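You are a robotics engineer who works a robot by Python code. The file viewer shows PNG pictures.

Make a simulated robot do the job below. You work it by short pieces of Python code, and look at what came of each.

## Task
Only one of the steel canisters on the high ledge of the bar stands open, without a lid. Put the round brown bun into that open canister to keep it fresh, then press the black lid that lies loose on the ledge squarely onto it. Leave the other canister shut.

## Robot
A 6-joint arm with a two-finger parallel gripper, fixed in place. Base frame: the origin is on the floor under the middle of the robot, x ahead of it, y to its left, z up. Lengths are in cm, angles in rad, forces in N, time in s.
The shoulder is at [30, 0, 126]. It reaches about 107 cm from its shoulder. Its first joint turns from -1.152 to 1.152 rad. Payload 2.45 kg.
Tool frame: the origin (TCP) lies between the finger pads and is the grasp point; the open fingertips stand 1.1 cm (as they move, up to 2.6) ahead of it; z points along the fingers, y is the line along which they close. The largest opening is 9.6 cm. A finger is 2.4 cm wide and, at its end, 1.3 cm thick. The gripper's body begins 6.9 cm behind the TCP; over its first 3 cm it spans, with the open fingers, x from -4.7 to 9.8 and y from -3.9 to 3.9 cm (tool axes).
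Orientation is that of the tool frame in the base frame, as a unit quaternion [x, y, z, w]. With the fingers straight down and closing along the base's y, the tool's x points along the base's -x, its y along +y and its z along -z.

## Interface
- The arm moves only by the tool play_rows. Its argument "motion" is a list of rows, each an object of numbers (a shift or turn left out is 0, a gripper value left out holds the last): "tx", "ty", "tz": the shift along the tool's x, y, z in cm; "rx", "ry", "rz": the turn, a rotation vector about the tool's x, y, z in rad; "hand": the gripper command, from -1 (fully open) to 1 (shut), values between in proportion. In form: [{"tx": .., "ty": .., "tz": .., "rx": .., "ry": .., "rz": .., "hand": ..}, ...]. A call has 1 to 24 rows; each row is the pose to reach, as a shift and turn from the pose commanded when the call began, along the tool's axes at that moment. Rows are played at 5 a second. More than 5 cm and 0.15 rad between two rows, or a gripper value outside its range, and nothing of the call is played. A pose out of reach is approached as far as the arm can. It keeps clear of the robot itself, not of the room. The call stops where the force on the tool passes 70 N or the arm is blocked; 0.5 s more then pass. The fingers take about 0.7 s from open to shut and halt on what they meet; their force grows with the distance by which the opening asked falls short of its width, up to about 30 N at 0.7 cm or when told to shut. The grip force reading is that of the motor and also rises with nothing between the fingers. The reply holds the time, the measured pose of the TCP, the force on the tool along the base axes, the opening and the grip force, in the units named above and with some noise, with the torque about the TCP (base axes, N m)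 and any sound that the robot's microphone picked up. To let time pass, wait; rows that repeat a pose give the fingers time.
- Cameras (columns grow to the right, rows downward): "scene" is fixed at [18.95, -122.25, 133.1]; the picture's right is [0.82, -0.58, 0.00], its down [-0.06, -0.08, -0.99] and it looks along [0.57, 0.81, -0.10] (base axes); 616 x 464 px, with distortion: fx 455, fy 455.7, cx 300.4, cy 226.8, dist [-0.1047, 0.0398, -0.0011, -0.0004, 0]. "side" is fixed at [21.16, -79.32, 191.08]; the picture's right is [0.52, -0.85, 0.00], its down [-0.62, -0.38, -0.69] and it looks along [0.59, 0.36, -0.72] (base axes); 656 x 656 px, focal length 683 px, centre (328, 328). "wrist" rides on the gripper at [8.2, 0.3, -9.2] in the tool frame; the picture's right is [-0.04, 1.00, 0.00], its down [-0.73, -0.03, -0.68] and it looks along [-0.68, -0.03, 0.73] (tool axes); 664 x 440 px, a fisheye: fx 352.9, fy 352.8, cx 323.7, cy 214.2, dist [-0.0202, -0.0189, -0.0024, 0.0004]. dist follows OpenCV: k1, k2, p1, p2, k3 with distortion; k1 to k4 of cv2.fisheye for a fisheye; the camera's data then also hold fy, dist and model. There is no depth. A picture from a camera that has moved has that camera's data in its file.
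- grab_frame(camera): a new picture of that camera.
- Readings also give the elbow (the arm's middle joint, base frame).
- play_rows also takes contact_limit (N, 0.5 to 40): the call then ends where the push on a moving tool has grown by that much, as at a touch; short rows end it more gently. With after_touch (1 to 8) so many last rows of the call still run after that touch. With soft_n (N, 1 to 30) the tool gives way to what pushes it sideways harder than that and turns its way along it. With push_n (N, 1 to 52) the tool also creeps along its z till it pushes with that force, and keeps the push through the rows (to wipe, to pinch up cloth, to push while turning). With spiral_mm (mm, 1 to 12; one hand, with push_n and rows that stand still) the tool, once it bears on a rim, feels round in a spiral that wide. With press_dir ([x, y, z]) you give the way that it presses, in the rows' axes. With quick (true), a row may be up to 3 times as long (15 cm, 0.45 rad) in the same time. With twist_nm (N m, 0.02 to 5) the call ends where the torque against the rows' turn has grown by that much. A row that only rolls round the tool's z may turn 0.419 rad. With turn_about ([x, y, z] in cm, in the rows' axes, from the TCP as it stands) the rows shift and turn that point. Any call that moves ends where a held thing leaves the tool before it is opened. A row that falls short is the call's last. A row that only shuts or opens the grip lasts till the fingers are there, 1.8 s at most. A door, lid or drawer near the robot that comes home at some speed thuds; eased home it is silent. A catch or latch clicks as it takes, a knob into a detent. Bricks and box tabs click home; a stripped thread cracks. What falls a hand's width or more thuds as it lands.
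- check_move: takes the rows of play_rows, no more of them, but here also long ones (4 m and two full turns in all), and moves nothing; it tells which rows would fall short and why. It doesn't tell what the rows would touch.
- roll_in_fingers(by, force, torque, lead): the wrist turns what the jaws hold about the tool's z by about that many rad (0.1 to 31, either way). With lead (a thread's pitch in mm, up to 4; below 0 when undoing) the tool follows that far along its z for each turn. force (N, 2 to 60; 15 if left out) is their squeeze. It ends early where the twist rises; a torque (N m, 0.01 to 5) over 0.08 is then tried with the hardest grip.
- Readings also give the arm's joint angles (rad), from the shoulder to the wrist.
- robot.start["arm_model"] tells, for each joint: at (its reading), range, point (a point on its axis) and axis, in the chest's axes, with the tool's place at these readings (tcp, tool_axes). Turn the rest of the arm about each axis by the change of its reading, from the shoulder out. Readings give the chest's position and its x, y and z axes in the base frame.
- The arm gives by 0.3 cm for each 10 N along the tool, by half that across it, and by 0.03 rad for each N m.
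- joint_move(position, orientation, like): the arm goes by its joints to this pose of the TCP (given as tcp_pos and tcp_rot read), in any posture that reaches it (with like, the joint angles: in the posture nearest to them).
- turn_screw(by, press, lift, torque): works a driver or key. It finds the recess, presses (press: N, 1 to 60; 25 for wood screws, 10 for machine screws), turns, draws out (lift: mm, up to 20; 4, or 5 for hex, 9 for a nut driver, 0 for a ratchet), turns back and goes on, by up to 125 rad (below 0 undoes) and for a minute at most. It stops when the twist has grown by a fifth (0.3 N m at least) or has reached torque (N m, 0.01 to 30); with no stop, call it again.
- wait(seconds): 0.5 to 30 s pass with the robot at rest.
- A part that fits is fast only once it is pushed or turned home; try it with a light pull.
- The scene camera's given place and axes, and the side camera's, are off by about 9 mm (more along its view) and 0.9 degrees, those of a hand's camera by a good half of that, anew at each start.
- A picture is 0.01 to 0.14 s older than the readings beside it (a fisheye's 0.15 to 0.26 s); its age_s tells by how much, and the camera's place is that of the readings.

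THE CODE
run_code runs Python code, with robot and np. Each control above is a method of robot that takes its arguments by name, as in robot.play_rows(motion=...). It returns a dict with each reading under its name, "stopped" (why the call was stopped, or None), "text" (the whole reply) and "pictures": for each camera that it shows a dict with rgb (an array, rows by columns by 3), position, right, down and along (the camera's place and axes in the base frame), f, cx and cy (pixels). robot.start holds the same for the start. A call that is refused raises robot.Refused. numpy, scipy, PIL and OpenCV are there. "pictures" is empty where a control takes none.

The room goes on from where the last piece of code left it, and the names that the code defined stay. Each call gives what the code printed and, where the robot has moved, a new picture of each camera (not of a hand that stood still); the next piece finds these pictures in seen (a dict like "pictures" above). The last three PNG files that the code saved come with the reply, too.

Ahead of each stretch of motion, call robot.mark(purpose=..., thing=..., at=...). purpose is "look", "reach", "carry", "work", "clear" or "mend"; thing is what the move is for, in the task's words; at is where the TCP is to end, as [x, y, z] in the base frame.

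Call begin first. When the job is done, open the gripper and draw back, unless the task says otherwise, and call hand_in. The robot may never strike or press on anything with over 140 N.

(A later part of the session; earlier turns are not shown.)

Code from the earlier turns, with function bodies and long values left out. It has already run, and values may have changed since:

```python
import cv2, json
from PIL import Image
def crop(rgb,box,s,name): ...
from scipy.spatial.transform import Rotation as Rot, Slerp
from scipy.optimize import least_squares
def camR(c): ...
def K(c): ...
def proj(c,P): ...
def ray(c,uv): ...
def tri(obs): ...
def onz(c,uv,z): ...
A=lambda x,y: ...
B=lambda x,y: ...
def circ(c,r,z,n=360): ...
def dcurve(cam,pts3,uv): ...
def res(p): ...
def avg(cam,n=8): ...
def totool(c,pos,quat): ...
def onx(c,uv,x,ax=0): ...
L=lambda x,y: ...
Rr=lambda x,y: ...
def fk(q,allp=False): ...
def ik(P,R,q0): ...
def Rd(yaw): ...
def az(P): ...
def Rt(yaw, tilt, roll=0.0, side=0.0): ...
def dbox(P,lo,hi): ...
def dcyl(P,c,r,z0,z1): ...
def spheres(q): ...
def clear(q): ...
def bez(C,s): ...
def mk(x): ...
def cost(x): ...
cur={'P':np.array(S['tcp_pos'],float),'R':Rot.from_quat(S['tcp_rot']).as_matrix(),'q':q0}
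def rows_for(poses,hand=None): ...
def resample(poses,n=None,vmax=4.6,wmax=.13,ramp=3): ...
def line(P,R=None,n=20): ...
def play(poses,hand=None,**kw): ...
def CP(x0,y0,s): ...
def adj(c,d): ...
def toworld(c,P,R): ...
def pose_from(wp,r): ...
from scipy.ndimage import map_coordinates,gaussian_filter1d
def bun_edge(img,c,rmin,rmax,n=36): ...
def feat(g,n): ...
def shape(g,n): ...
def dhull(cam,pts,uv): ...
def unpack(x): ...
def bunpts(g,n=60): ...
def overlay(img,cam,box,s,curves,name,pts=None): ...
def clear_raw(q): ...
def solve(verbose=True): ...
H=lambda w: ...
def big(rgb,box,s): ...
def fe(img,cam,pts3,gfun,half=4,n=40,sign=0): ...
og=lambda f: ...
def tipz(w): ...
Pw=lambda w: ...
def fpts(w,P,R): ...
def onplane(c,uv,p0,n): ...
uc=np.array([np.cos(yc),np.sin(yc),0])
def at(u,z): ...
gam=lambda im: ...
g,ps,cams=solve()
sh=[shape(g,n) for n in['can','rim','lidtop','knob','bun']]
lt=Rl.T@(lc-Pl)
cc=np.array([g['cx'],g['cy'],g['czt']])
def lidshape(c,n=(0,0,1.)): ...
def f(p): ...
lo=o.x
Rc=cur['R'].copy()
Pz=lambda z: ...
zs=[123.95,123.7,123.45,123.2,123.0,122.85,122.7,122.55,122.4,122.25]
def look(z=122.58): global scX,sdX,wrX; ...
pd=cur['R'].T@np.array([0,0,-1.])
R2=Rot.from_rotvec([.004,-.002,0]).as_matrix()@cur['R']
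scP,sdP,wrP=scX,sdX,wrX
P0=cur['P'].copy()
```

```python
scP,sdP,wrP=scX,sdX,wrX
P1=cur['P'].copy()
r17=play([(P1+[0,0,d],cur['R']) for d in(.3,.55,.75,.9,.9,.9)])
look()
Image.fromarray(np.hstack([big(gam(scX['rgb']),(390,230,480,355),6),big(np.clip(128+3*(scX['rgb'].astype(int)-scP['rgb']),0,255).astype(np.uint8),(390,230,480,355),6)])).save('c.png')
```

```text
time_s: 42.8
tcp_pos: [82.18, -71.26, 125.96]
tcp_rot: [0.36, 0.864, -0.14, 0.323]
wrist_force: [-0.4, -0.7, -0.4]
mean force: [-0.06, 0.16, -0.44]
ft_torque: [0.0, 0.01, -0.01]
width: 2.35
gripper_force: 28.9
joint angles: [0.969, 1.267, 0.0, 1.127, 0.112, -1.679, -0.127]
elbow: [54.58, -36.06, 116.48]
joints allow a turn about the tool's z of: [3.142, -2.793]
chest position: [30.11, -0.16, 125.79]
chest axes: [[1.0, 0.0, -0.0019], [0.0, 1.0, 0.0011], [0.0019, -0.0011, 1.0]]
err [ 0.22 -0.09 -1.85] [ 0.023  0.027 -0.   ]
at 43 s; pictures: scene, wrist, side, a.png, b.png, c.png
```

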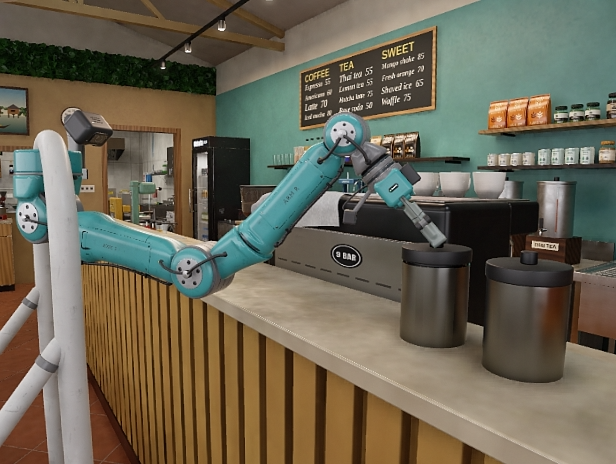

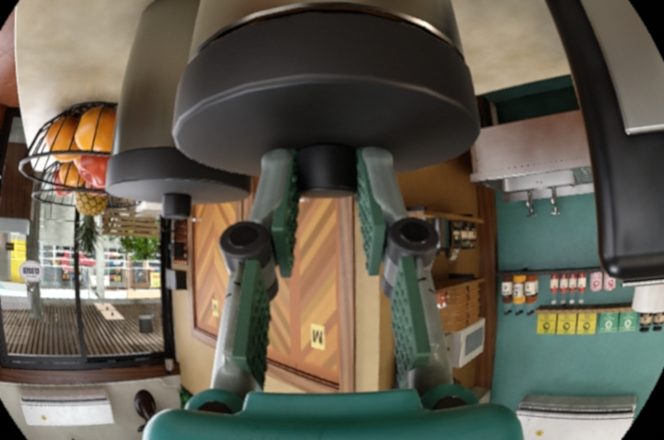

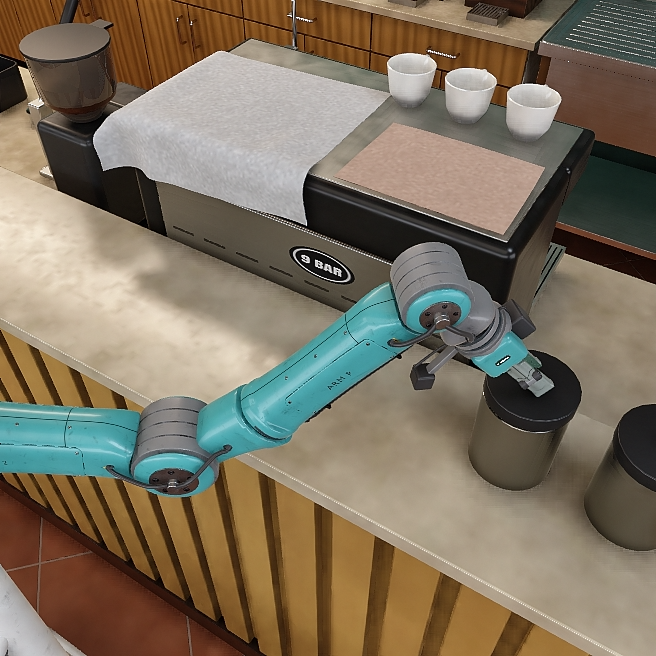

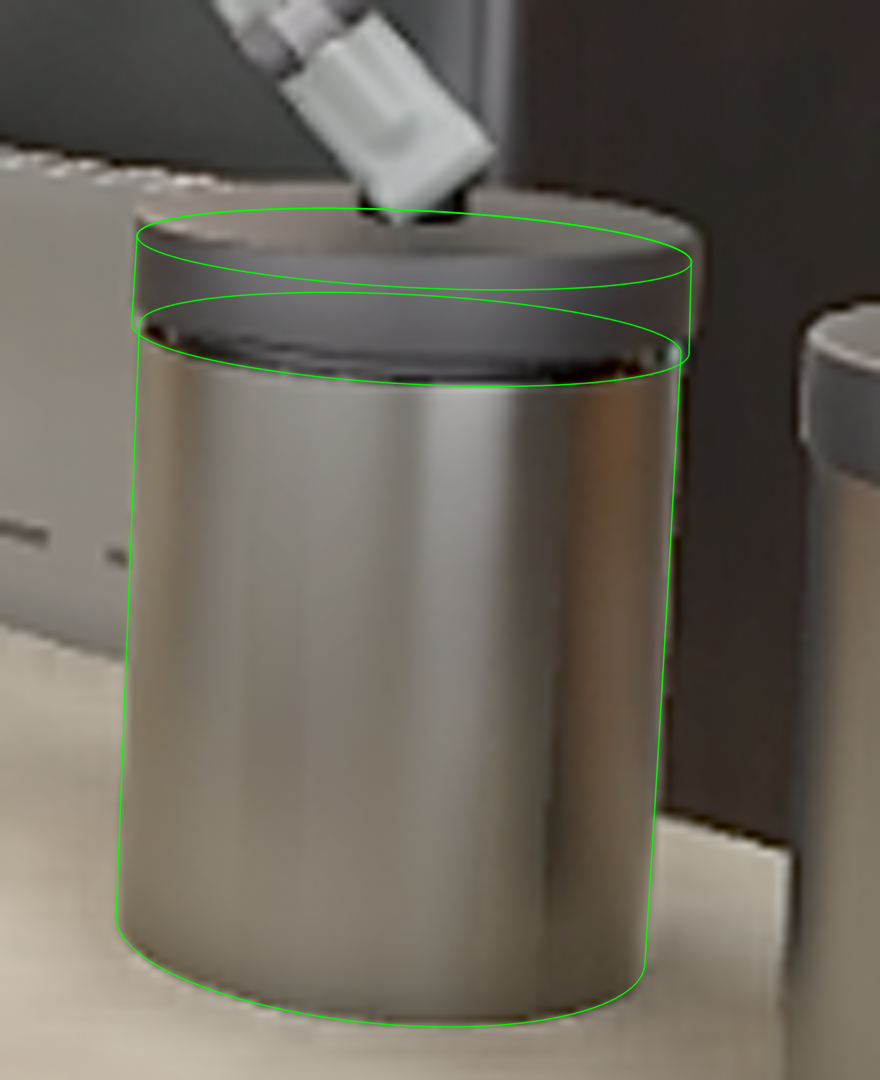

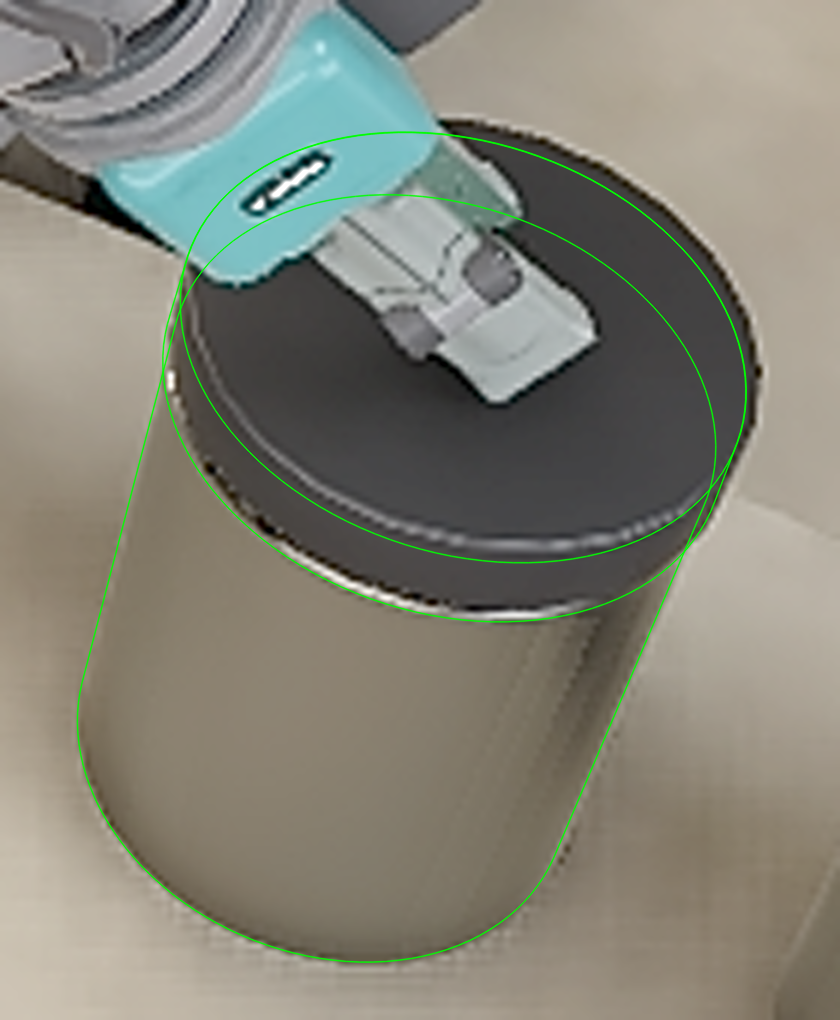

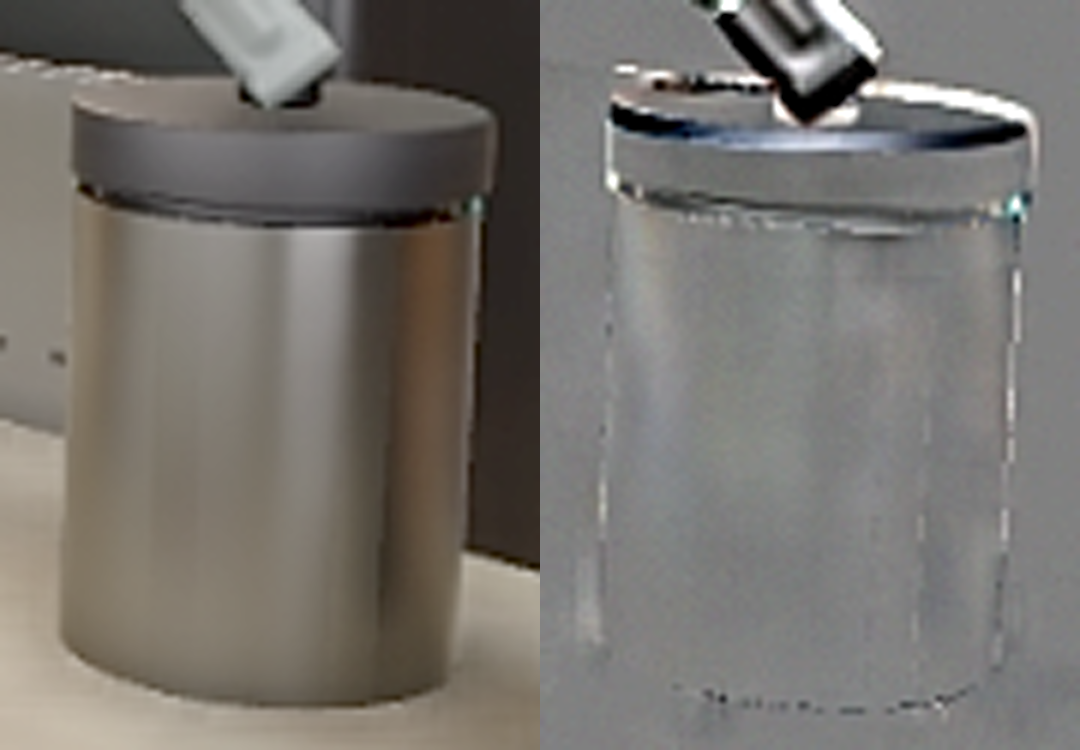

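```python
cur['P']=np.array(r17['tcp_pos']);cur['R']=Rot.from_quat(r17['tcp_rot']).as_matrix()
P=np.array([82.1,-71.22,127.9])
robot.mark(purpose='mend',thing='black lid',at=[float(v) for v in P])
r18=play(resample(line(P),vmax=1.,ramp=2))
wr18=avg('wrist');sc18=avg('scene',12);sd18=avg('side',12)
l2=np.array([cc[0],cc[1],125.1]);ls=lidshape(l2);cv_=[ls['top'],ls['flange'],sh[0],sh[1]]
overlay(gam(sc18['rgb']),cams['sc'],(385,205,485,285),12,cv_,'a.png');overlay(gam(sd18['rgb']),cams['sd'],(465,320,595,450),8,cv_,'b.png')
```

```text
time_s: 43.7
tcp_pos: [82.07, -71.23, 127.87]
tcp_rot: [0.36, 0.864, -0.14, 0.322]
wrist_force: [-0.6, 0.5, -0.9]
ft_torque: [0.02, 0.02, -0.01]
width: 2.35
gripper_force: 29.0
joint angles: [0.969, 1.302, 0.0, 1.105, 0.112, -1.691, -0.126]
elbow: [55.2, -36.35, 118.0]
joints allow a turn about the tool's z of: [3.142, -2.793]
chest position: [30.1, -0.15, 125.79]
chest axes: [[1.0, 0.0, -0.0019], [0.0, 1.0, 0.0011], [0.0019, -0.0011, 1.0]]
err [-0.03 -0.01 -0.03] [ 0.001  0.002 -0.   ]
at 44 s; pictures: scene, wrist, side, a.png, b.png
```

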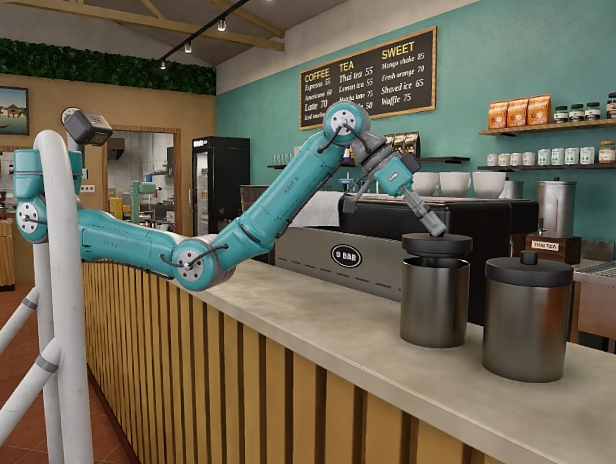

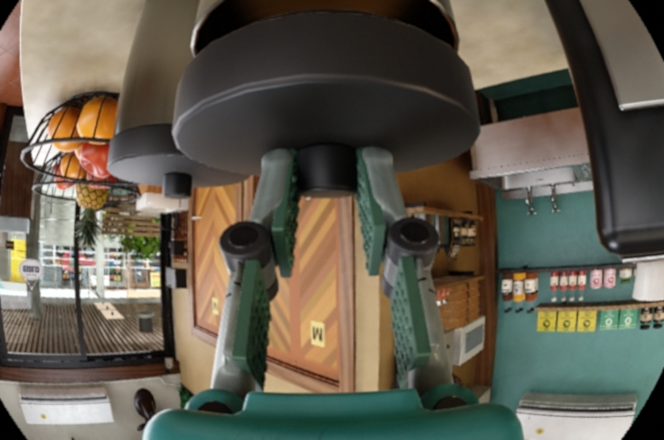

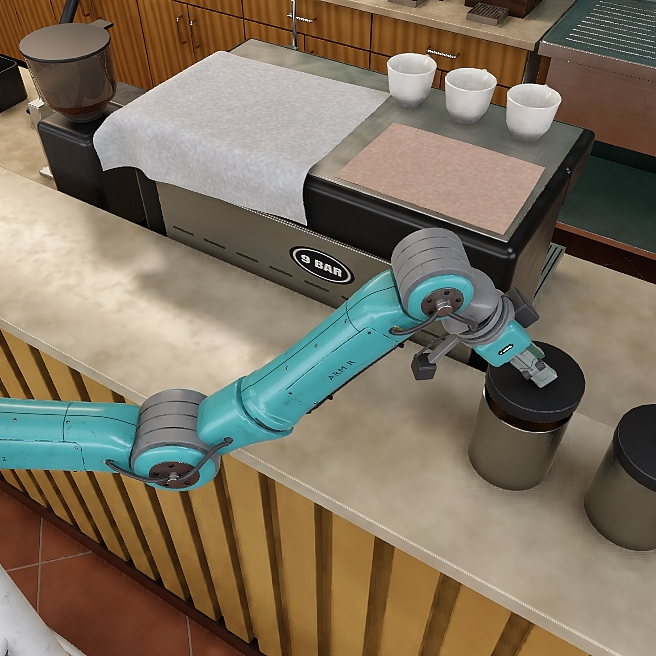

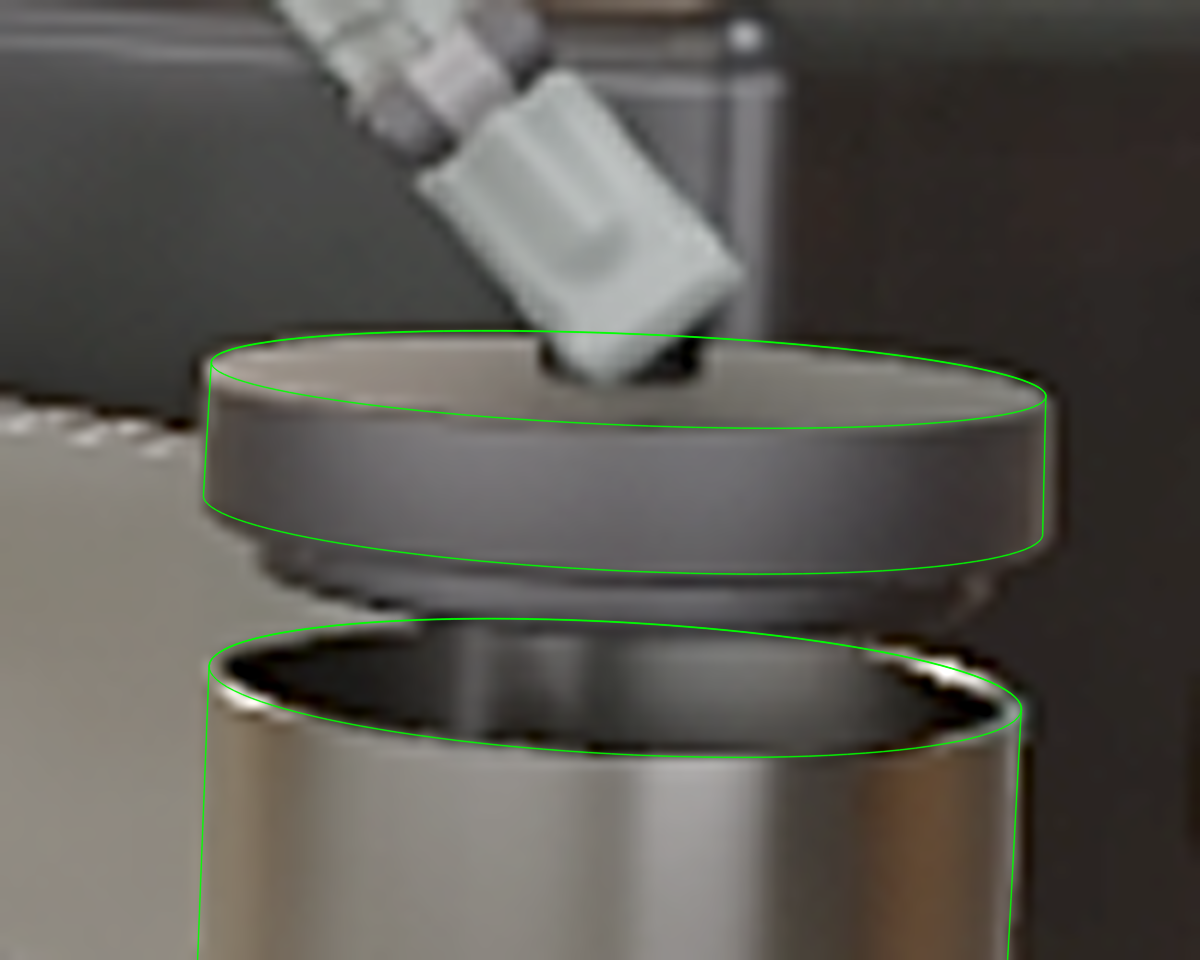

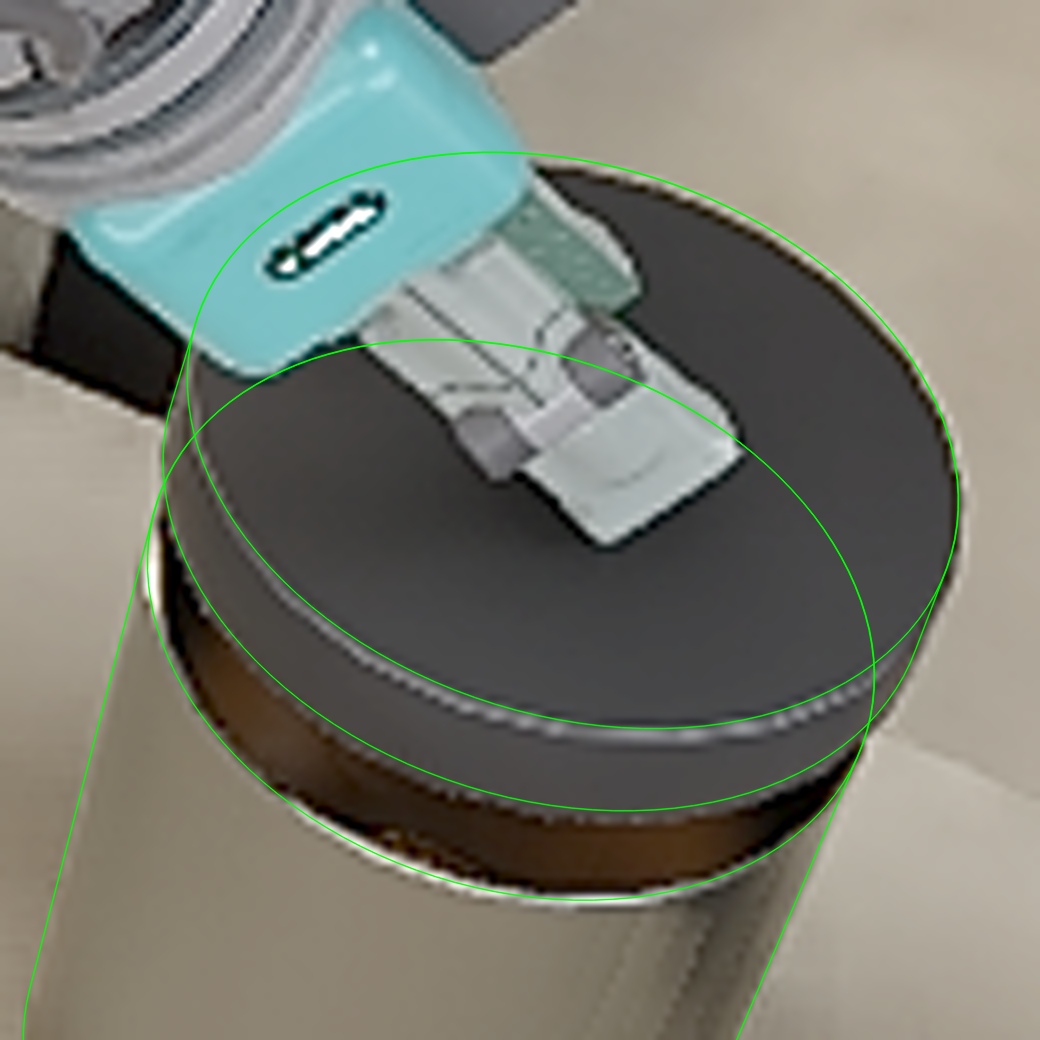

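```python
Rs=cur['R'].copy();Ps=np.array([82.12,-71.21,125.48])
def pr(d):
    e=max(d,0)/2.55
    return (Ps-[0,0,d]+.36*e*uc,Rot.from_rotvec(.03*e*np.array([.75,.66,0])).as_matrix()@Rs)
ds=[-2.0,-1.4,-.9,-.5,-.15,.2,.6,1.0,1.4,1.8,2.15,2.4,2.55,2.55,2.55,2.55]
robot.mark(purpose='work',thing='black lid',at=[float(v) for v in Ps])
r19=play([pr(d) for d in ds])
look(122.68)
```

```text
time_s: 47.0
tcp_pos: [82.11, -71.07, 125.48]
tcp_rot: [0.359, 0.862, -0.139, 0.329]
wrist_force: [-1.9, -1.5, 45.7]
mean force: [-1.58, -2.17, 44.38]
ft_torque: [-0.22, -0.4, 0.02]
width: 2.35
gripper_force: 28.7
joint angles: [0.969, 1.253, 0.0, 1.136, 0.115, -1.667, -0.124]
elbow: [54.73, -35.92, 116.02]
joints allow a turn about the tool's z of: [3.142, -2.793]
chest position: [30.06, 0.06, 125.96]
chest axes: [[1.0, 0.0, -0.0008], [0.0, 1.0, -0.0002], [0.0008, 0.0002, 1.0]]
err [-0.223  0.43   2.55 ] [-0.026 -0.032  0.003]
at 47 s; pictures: scene, wrist, side, a.png, b.png, c.png
```

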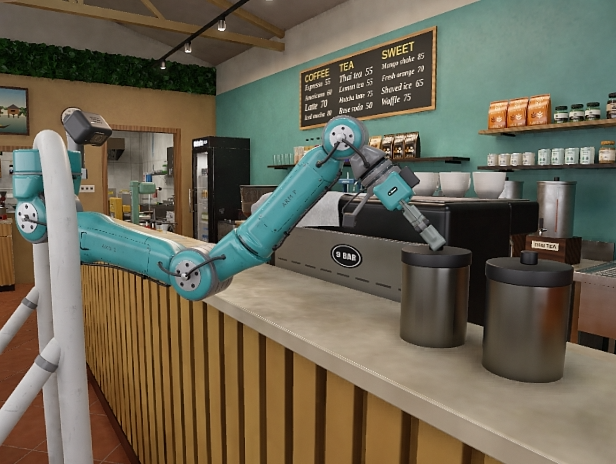

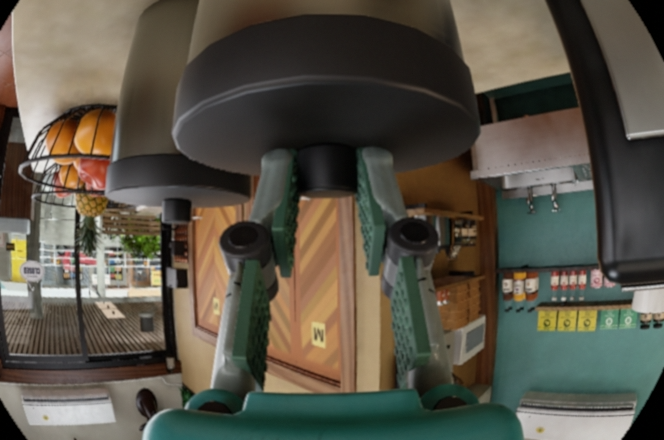

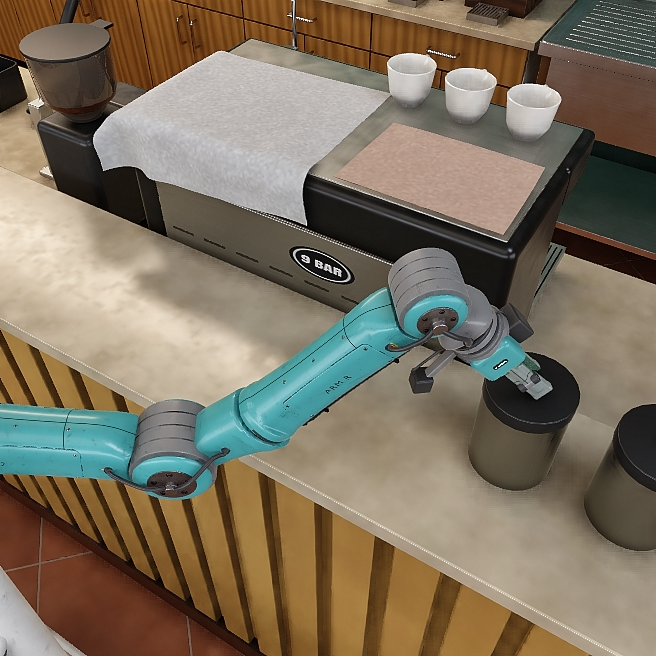

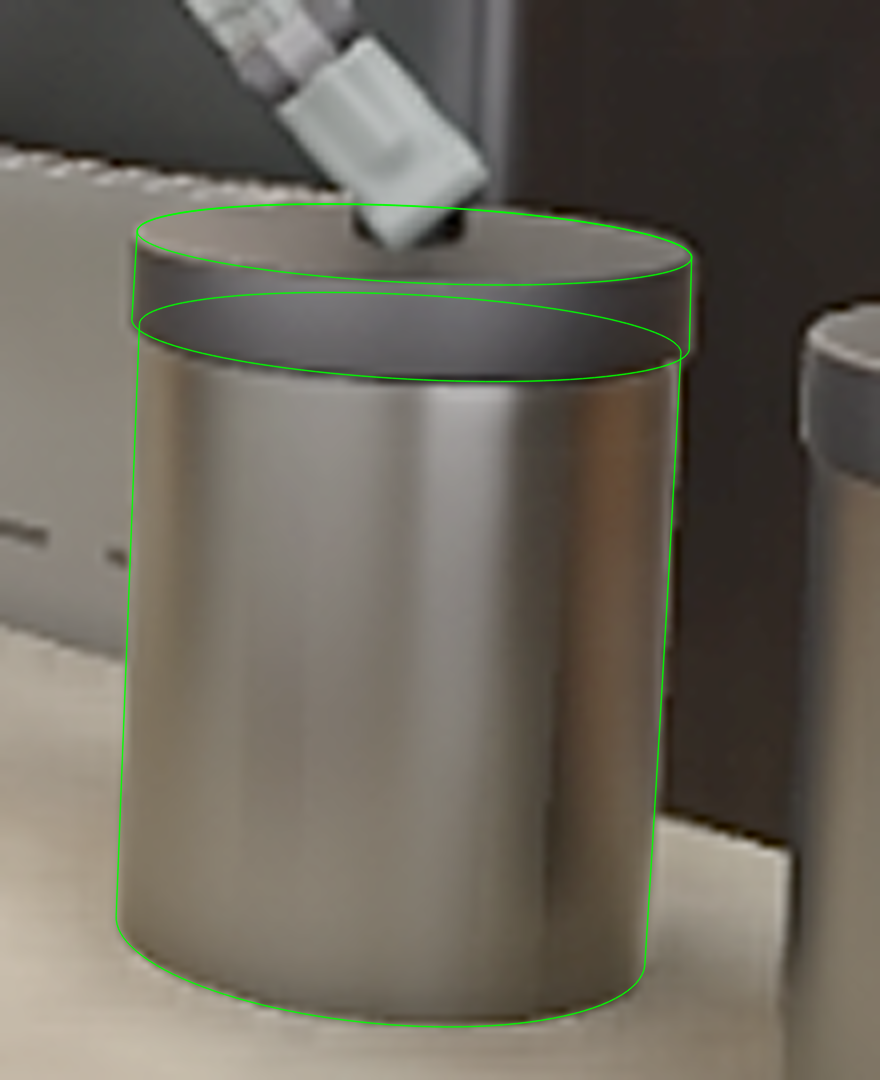

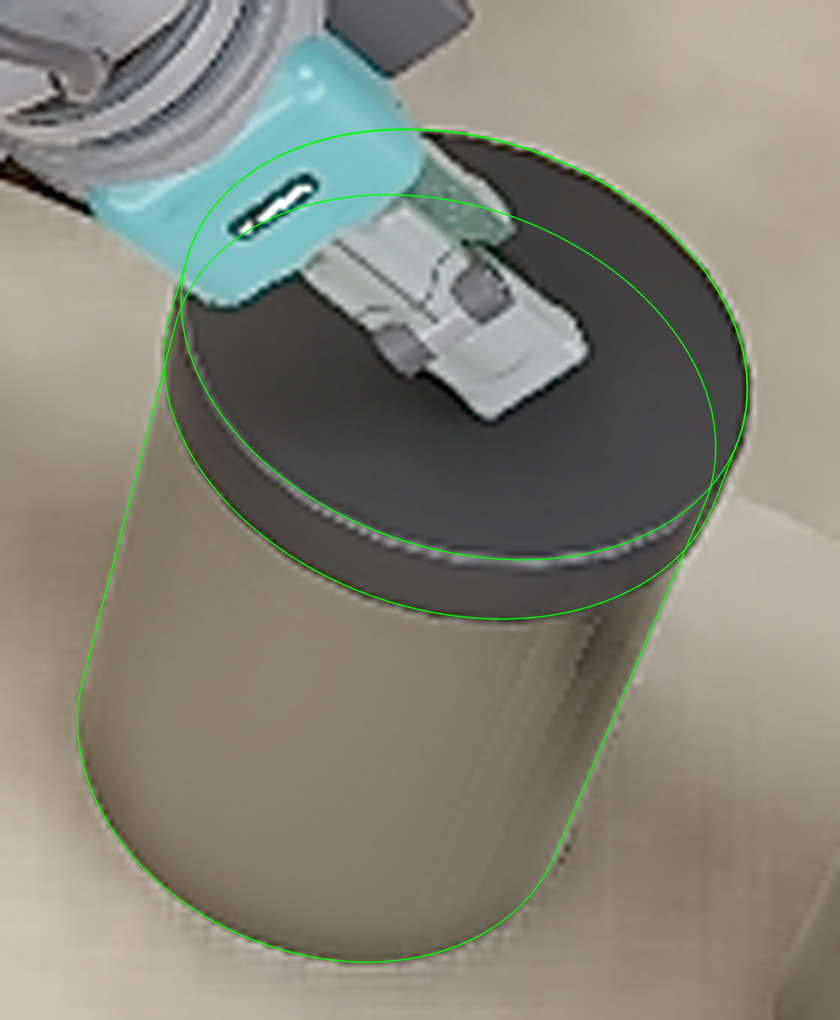

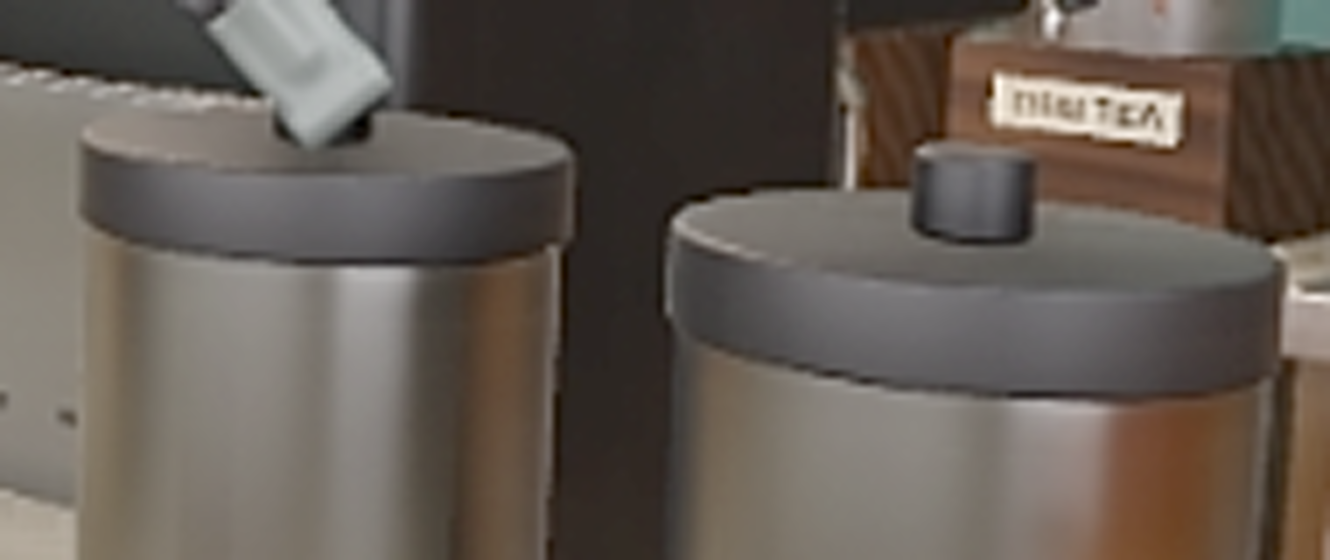

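```python
scP,sdP,wrP=scX,sdX,wrX
def shift(a,b,box):
    x0,y0,x1,y1=box;A_=cv2.GaussianBlur(a['rgb'].mean(2).astype(np.float32),(0,0),.9);B_=cv2.GaussianBlur(b['rgb'].mean(2).astype(np.float32),(0,0),.9)
    yy,xx=np.mgrid[y0:y1,x0:x1]
    o=least_squares(lambda p:(p[2]*map_coordinates(B_.astype(float),[yy+p[1],xx+p[0]],order=1)-A_[y0:y1,x0:x1]).ravel(),[.01,.01,1],diff_step=None)
    return np.round(o.x[:2]*[.165,-.165],3)
def state():
    s=avg('scene',8);a=shift(scP,s,(400,250,474,270));b=shift(scP,s,(398,334,468,352));print('lid',a,'can foot',b);return a,b
robot.mark(purpose='work',thing='black lid',at=[float(v) for v in Ps+[0,0,.1]])
r20=play([pr(d) for d in(2.2,1.7,1.2,.75,.4,.15,0,-.05,-.05,-.05,-.05)])
state()
```

```text
time_s: 49.3
tcp_pos: [82.12, -71.08, 125.5]
tcp_rot: [0.359, 0.865, -0.136, 0.322]
wrist_force: [-0.2, -0.4, -0.3]
mean force: [0.0, 0.0, 0.05]
ft_torque: [-0.03, -0.06, 0.01]
width: 2.35
gripper_force: 29.0
joint angles: [0.97, 1.26, 0.0, 1.131, 0.117, -1.681, -0.127]
elbow: [54.68, -35.99, 116.1]
joints allow a turn about the tool's z of: [3.142, -2.793]
chest position: [30.33, -0.15, 125.91]
chest axes: [[1.0, 0.0, -0.0019], [0.0, 1.0, 0.0011], [0.0019, -0.0011, 1.0]]
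err [ 0.    0.13 -0.03] [ 0.007 -0.     0.005]
lid [-0.004  0.001] can foot [-0.002  0.002]
at 49 s; pictures: scene, wrist, side
```

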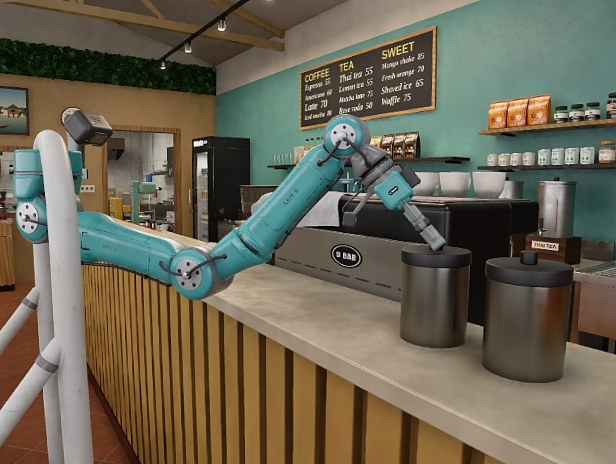

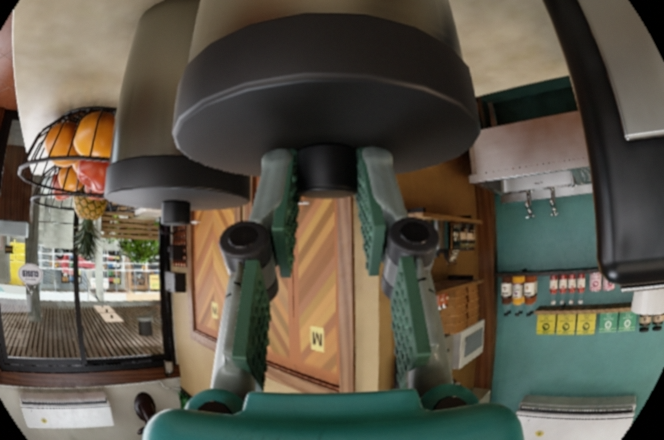

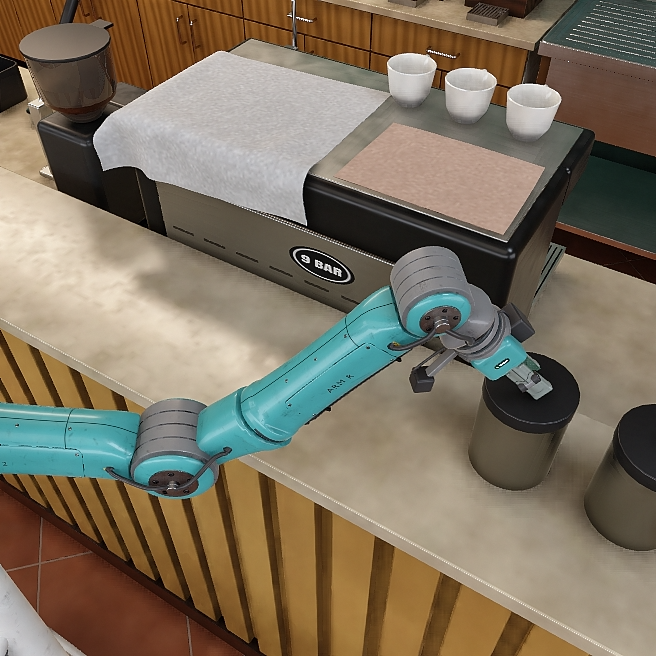

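```python
r21=play([pr(d) for d in(-.11,-.17,-.17,-.17,-.17,-.17)])
state()
```

```text
time_s: 50.6
tcp_pos: [82.04, -71.19, 125.56]
tcp_rot: [0.358, 0.866, -0.135, 0.323]
wrist_force: [0.3, 0.2, -0.9]
mean force: [0.38, 0.02, -0.66]
ft_torque: [-0.03, 0.0, -0.01]
width: 2.35
gripper_force: 29.0
joint angles: [0.969, 1.264, 0.0, 1.131, 0.117, -1.682, -0.127]
elbow: [54.7, -36.0, 116.2]
joints allow a turn about the tool's z of: [3.142, -2.793]
chest position: [30.34, -0.15, 125.91]
chest axes: [[1.0, 0.0, -0.0019], [0.0, 1.0, 0.0011], [0.0019, -0.0011, 1.0]]
err [-0.08  0.02 -0.09] [ 0.008 -0.002  0.008]
lid [-0.011  0.062] can foot [-0.002  0.004]
at 51 s; pictures: scene, wrist, side
```

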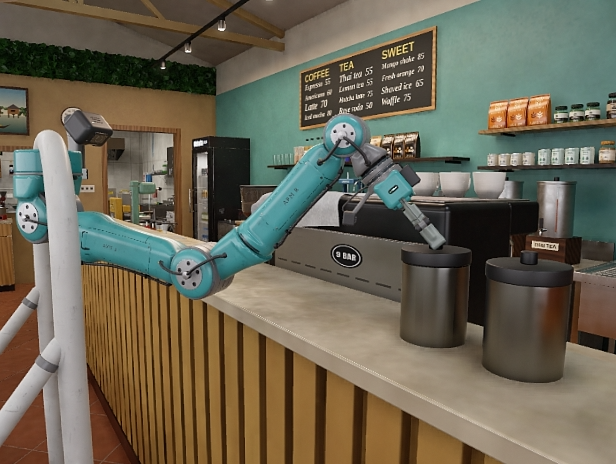

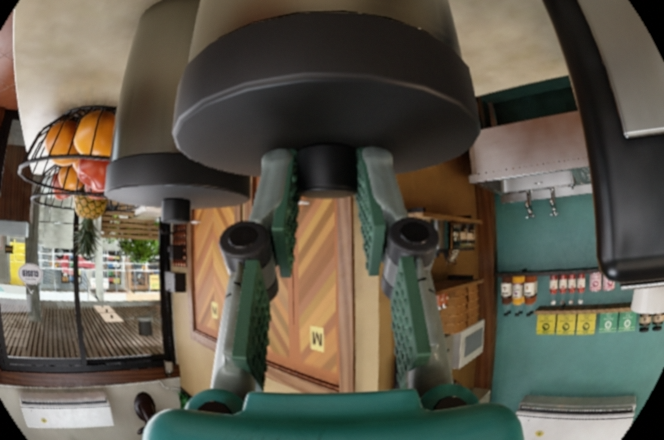

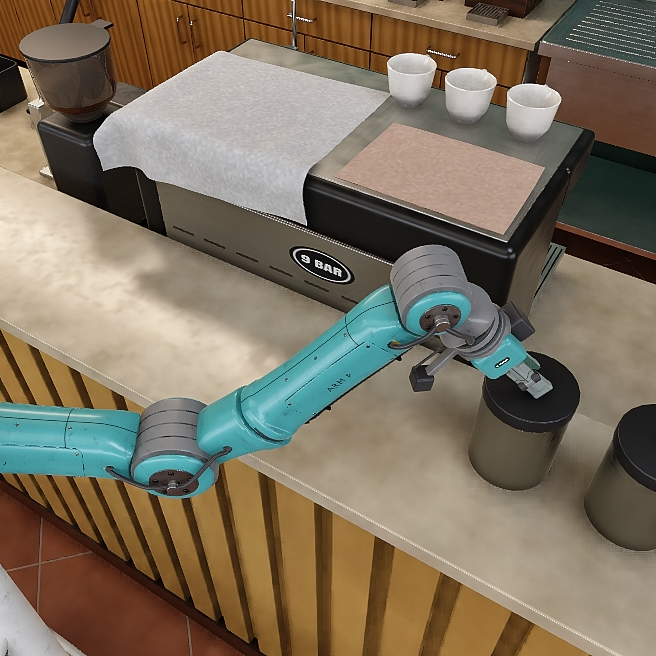

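```python
r22=play([pr(d) for d in(-.25,-.33,-.33,-.33,-.33,-.33,-.33)])
state()
Image.fromarray(np.vstack([big(gam(w['rgb']),(150,0,510,110),4) for w in(wrP,wr18)])).save('a.png')
crop(gam(wrP['rgb']),(90,100,270,240),7,'b.png')
crop(gam(sc18['rgb']),(395,225,480,275),16,'c.png')
```

```text
time_s: 52.1
tcp_pos: [82.12, -71.18, 125.78]
tcp_rot: [0.358, 0.866, -0.135, 0.323]
wrist_force: [-0.3, -0.7, -1.2]
mean force: [0.13, 0.05, -0.66]
ft_torque: [-0.01, -0.01, 0.02]
width: 2.35
gripper_force: 28.7
joint angles: [0.97, 1.267, 0.0, 1.126, 0.117, -1.682, -0.127]
elbow: [54.7, -36.12, 116.65]
joints allow a turn about the tool's z of: [3.142, -2.793]
chest position: [30.34, -0.15, 125.91]
chest axes: [[1.0, 0.0, -0.0019], [0.0, 1.0, 0.0011], [0.0019, -0.0011, 1.0]]
err [ 0.    0.03 -0.03] [ 0.008 -0.002  0.008]
lid [0.032 0.084] can foot [-0.001  0.004]
at 52 s; pictures: scene, wrist, side, a.png, b.png, c.png
```

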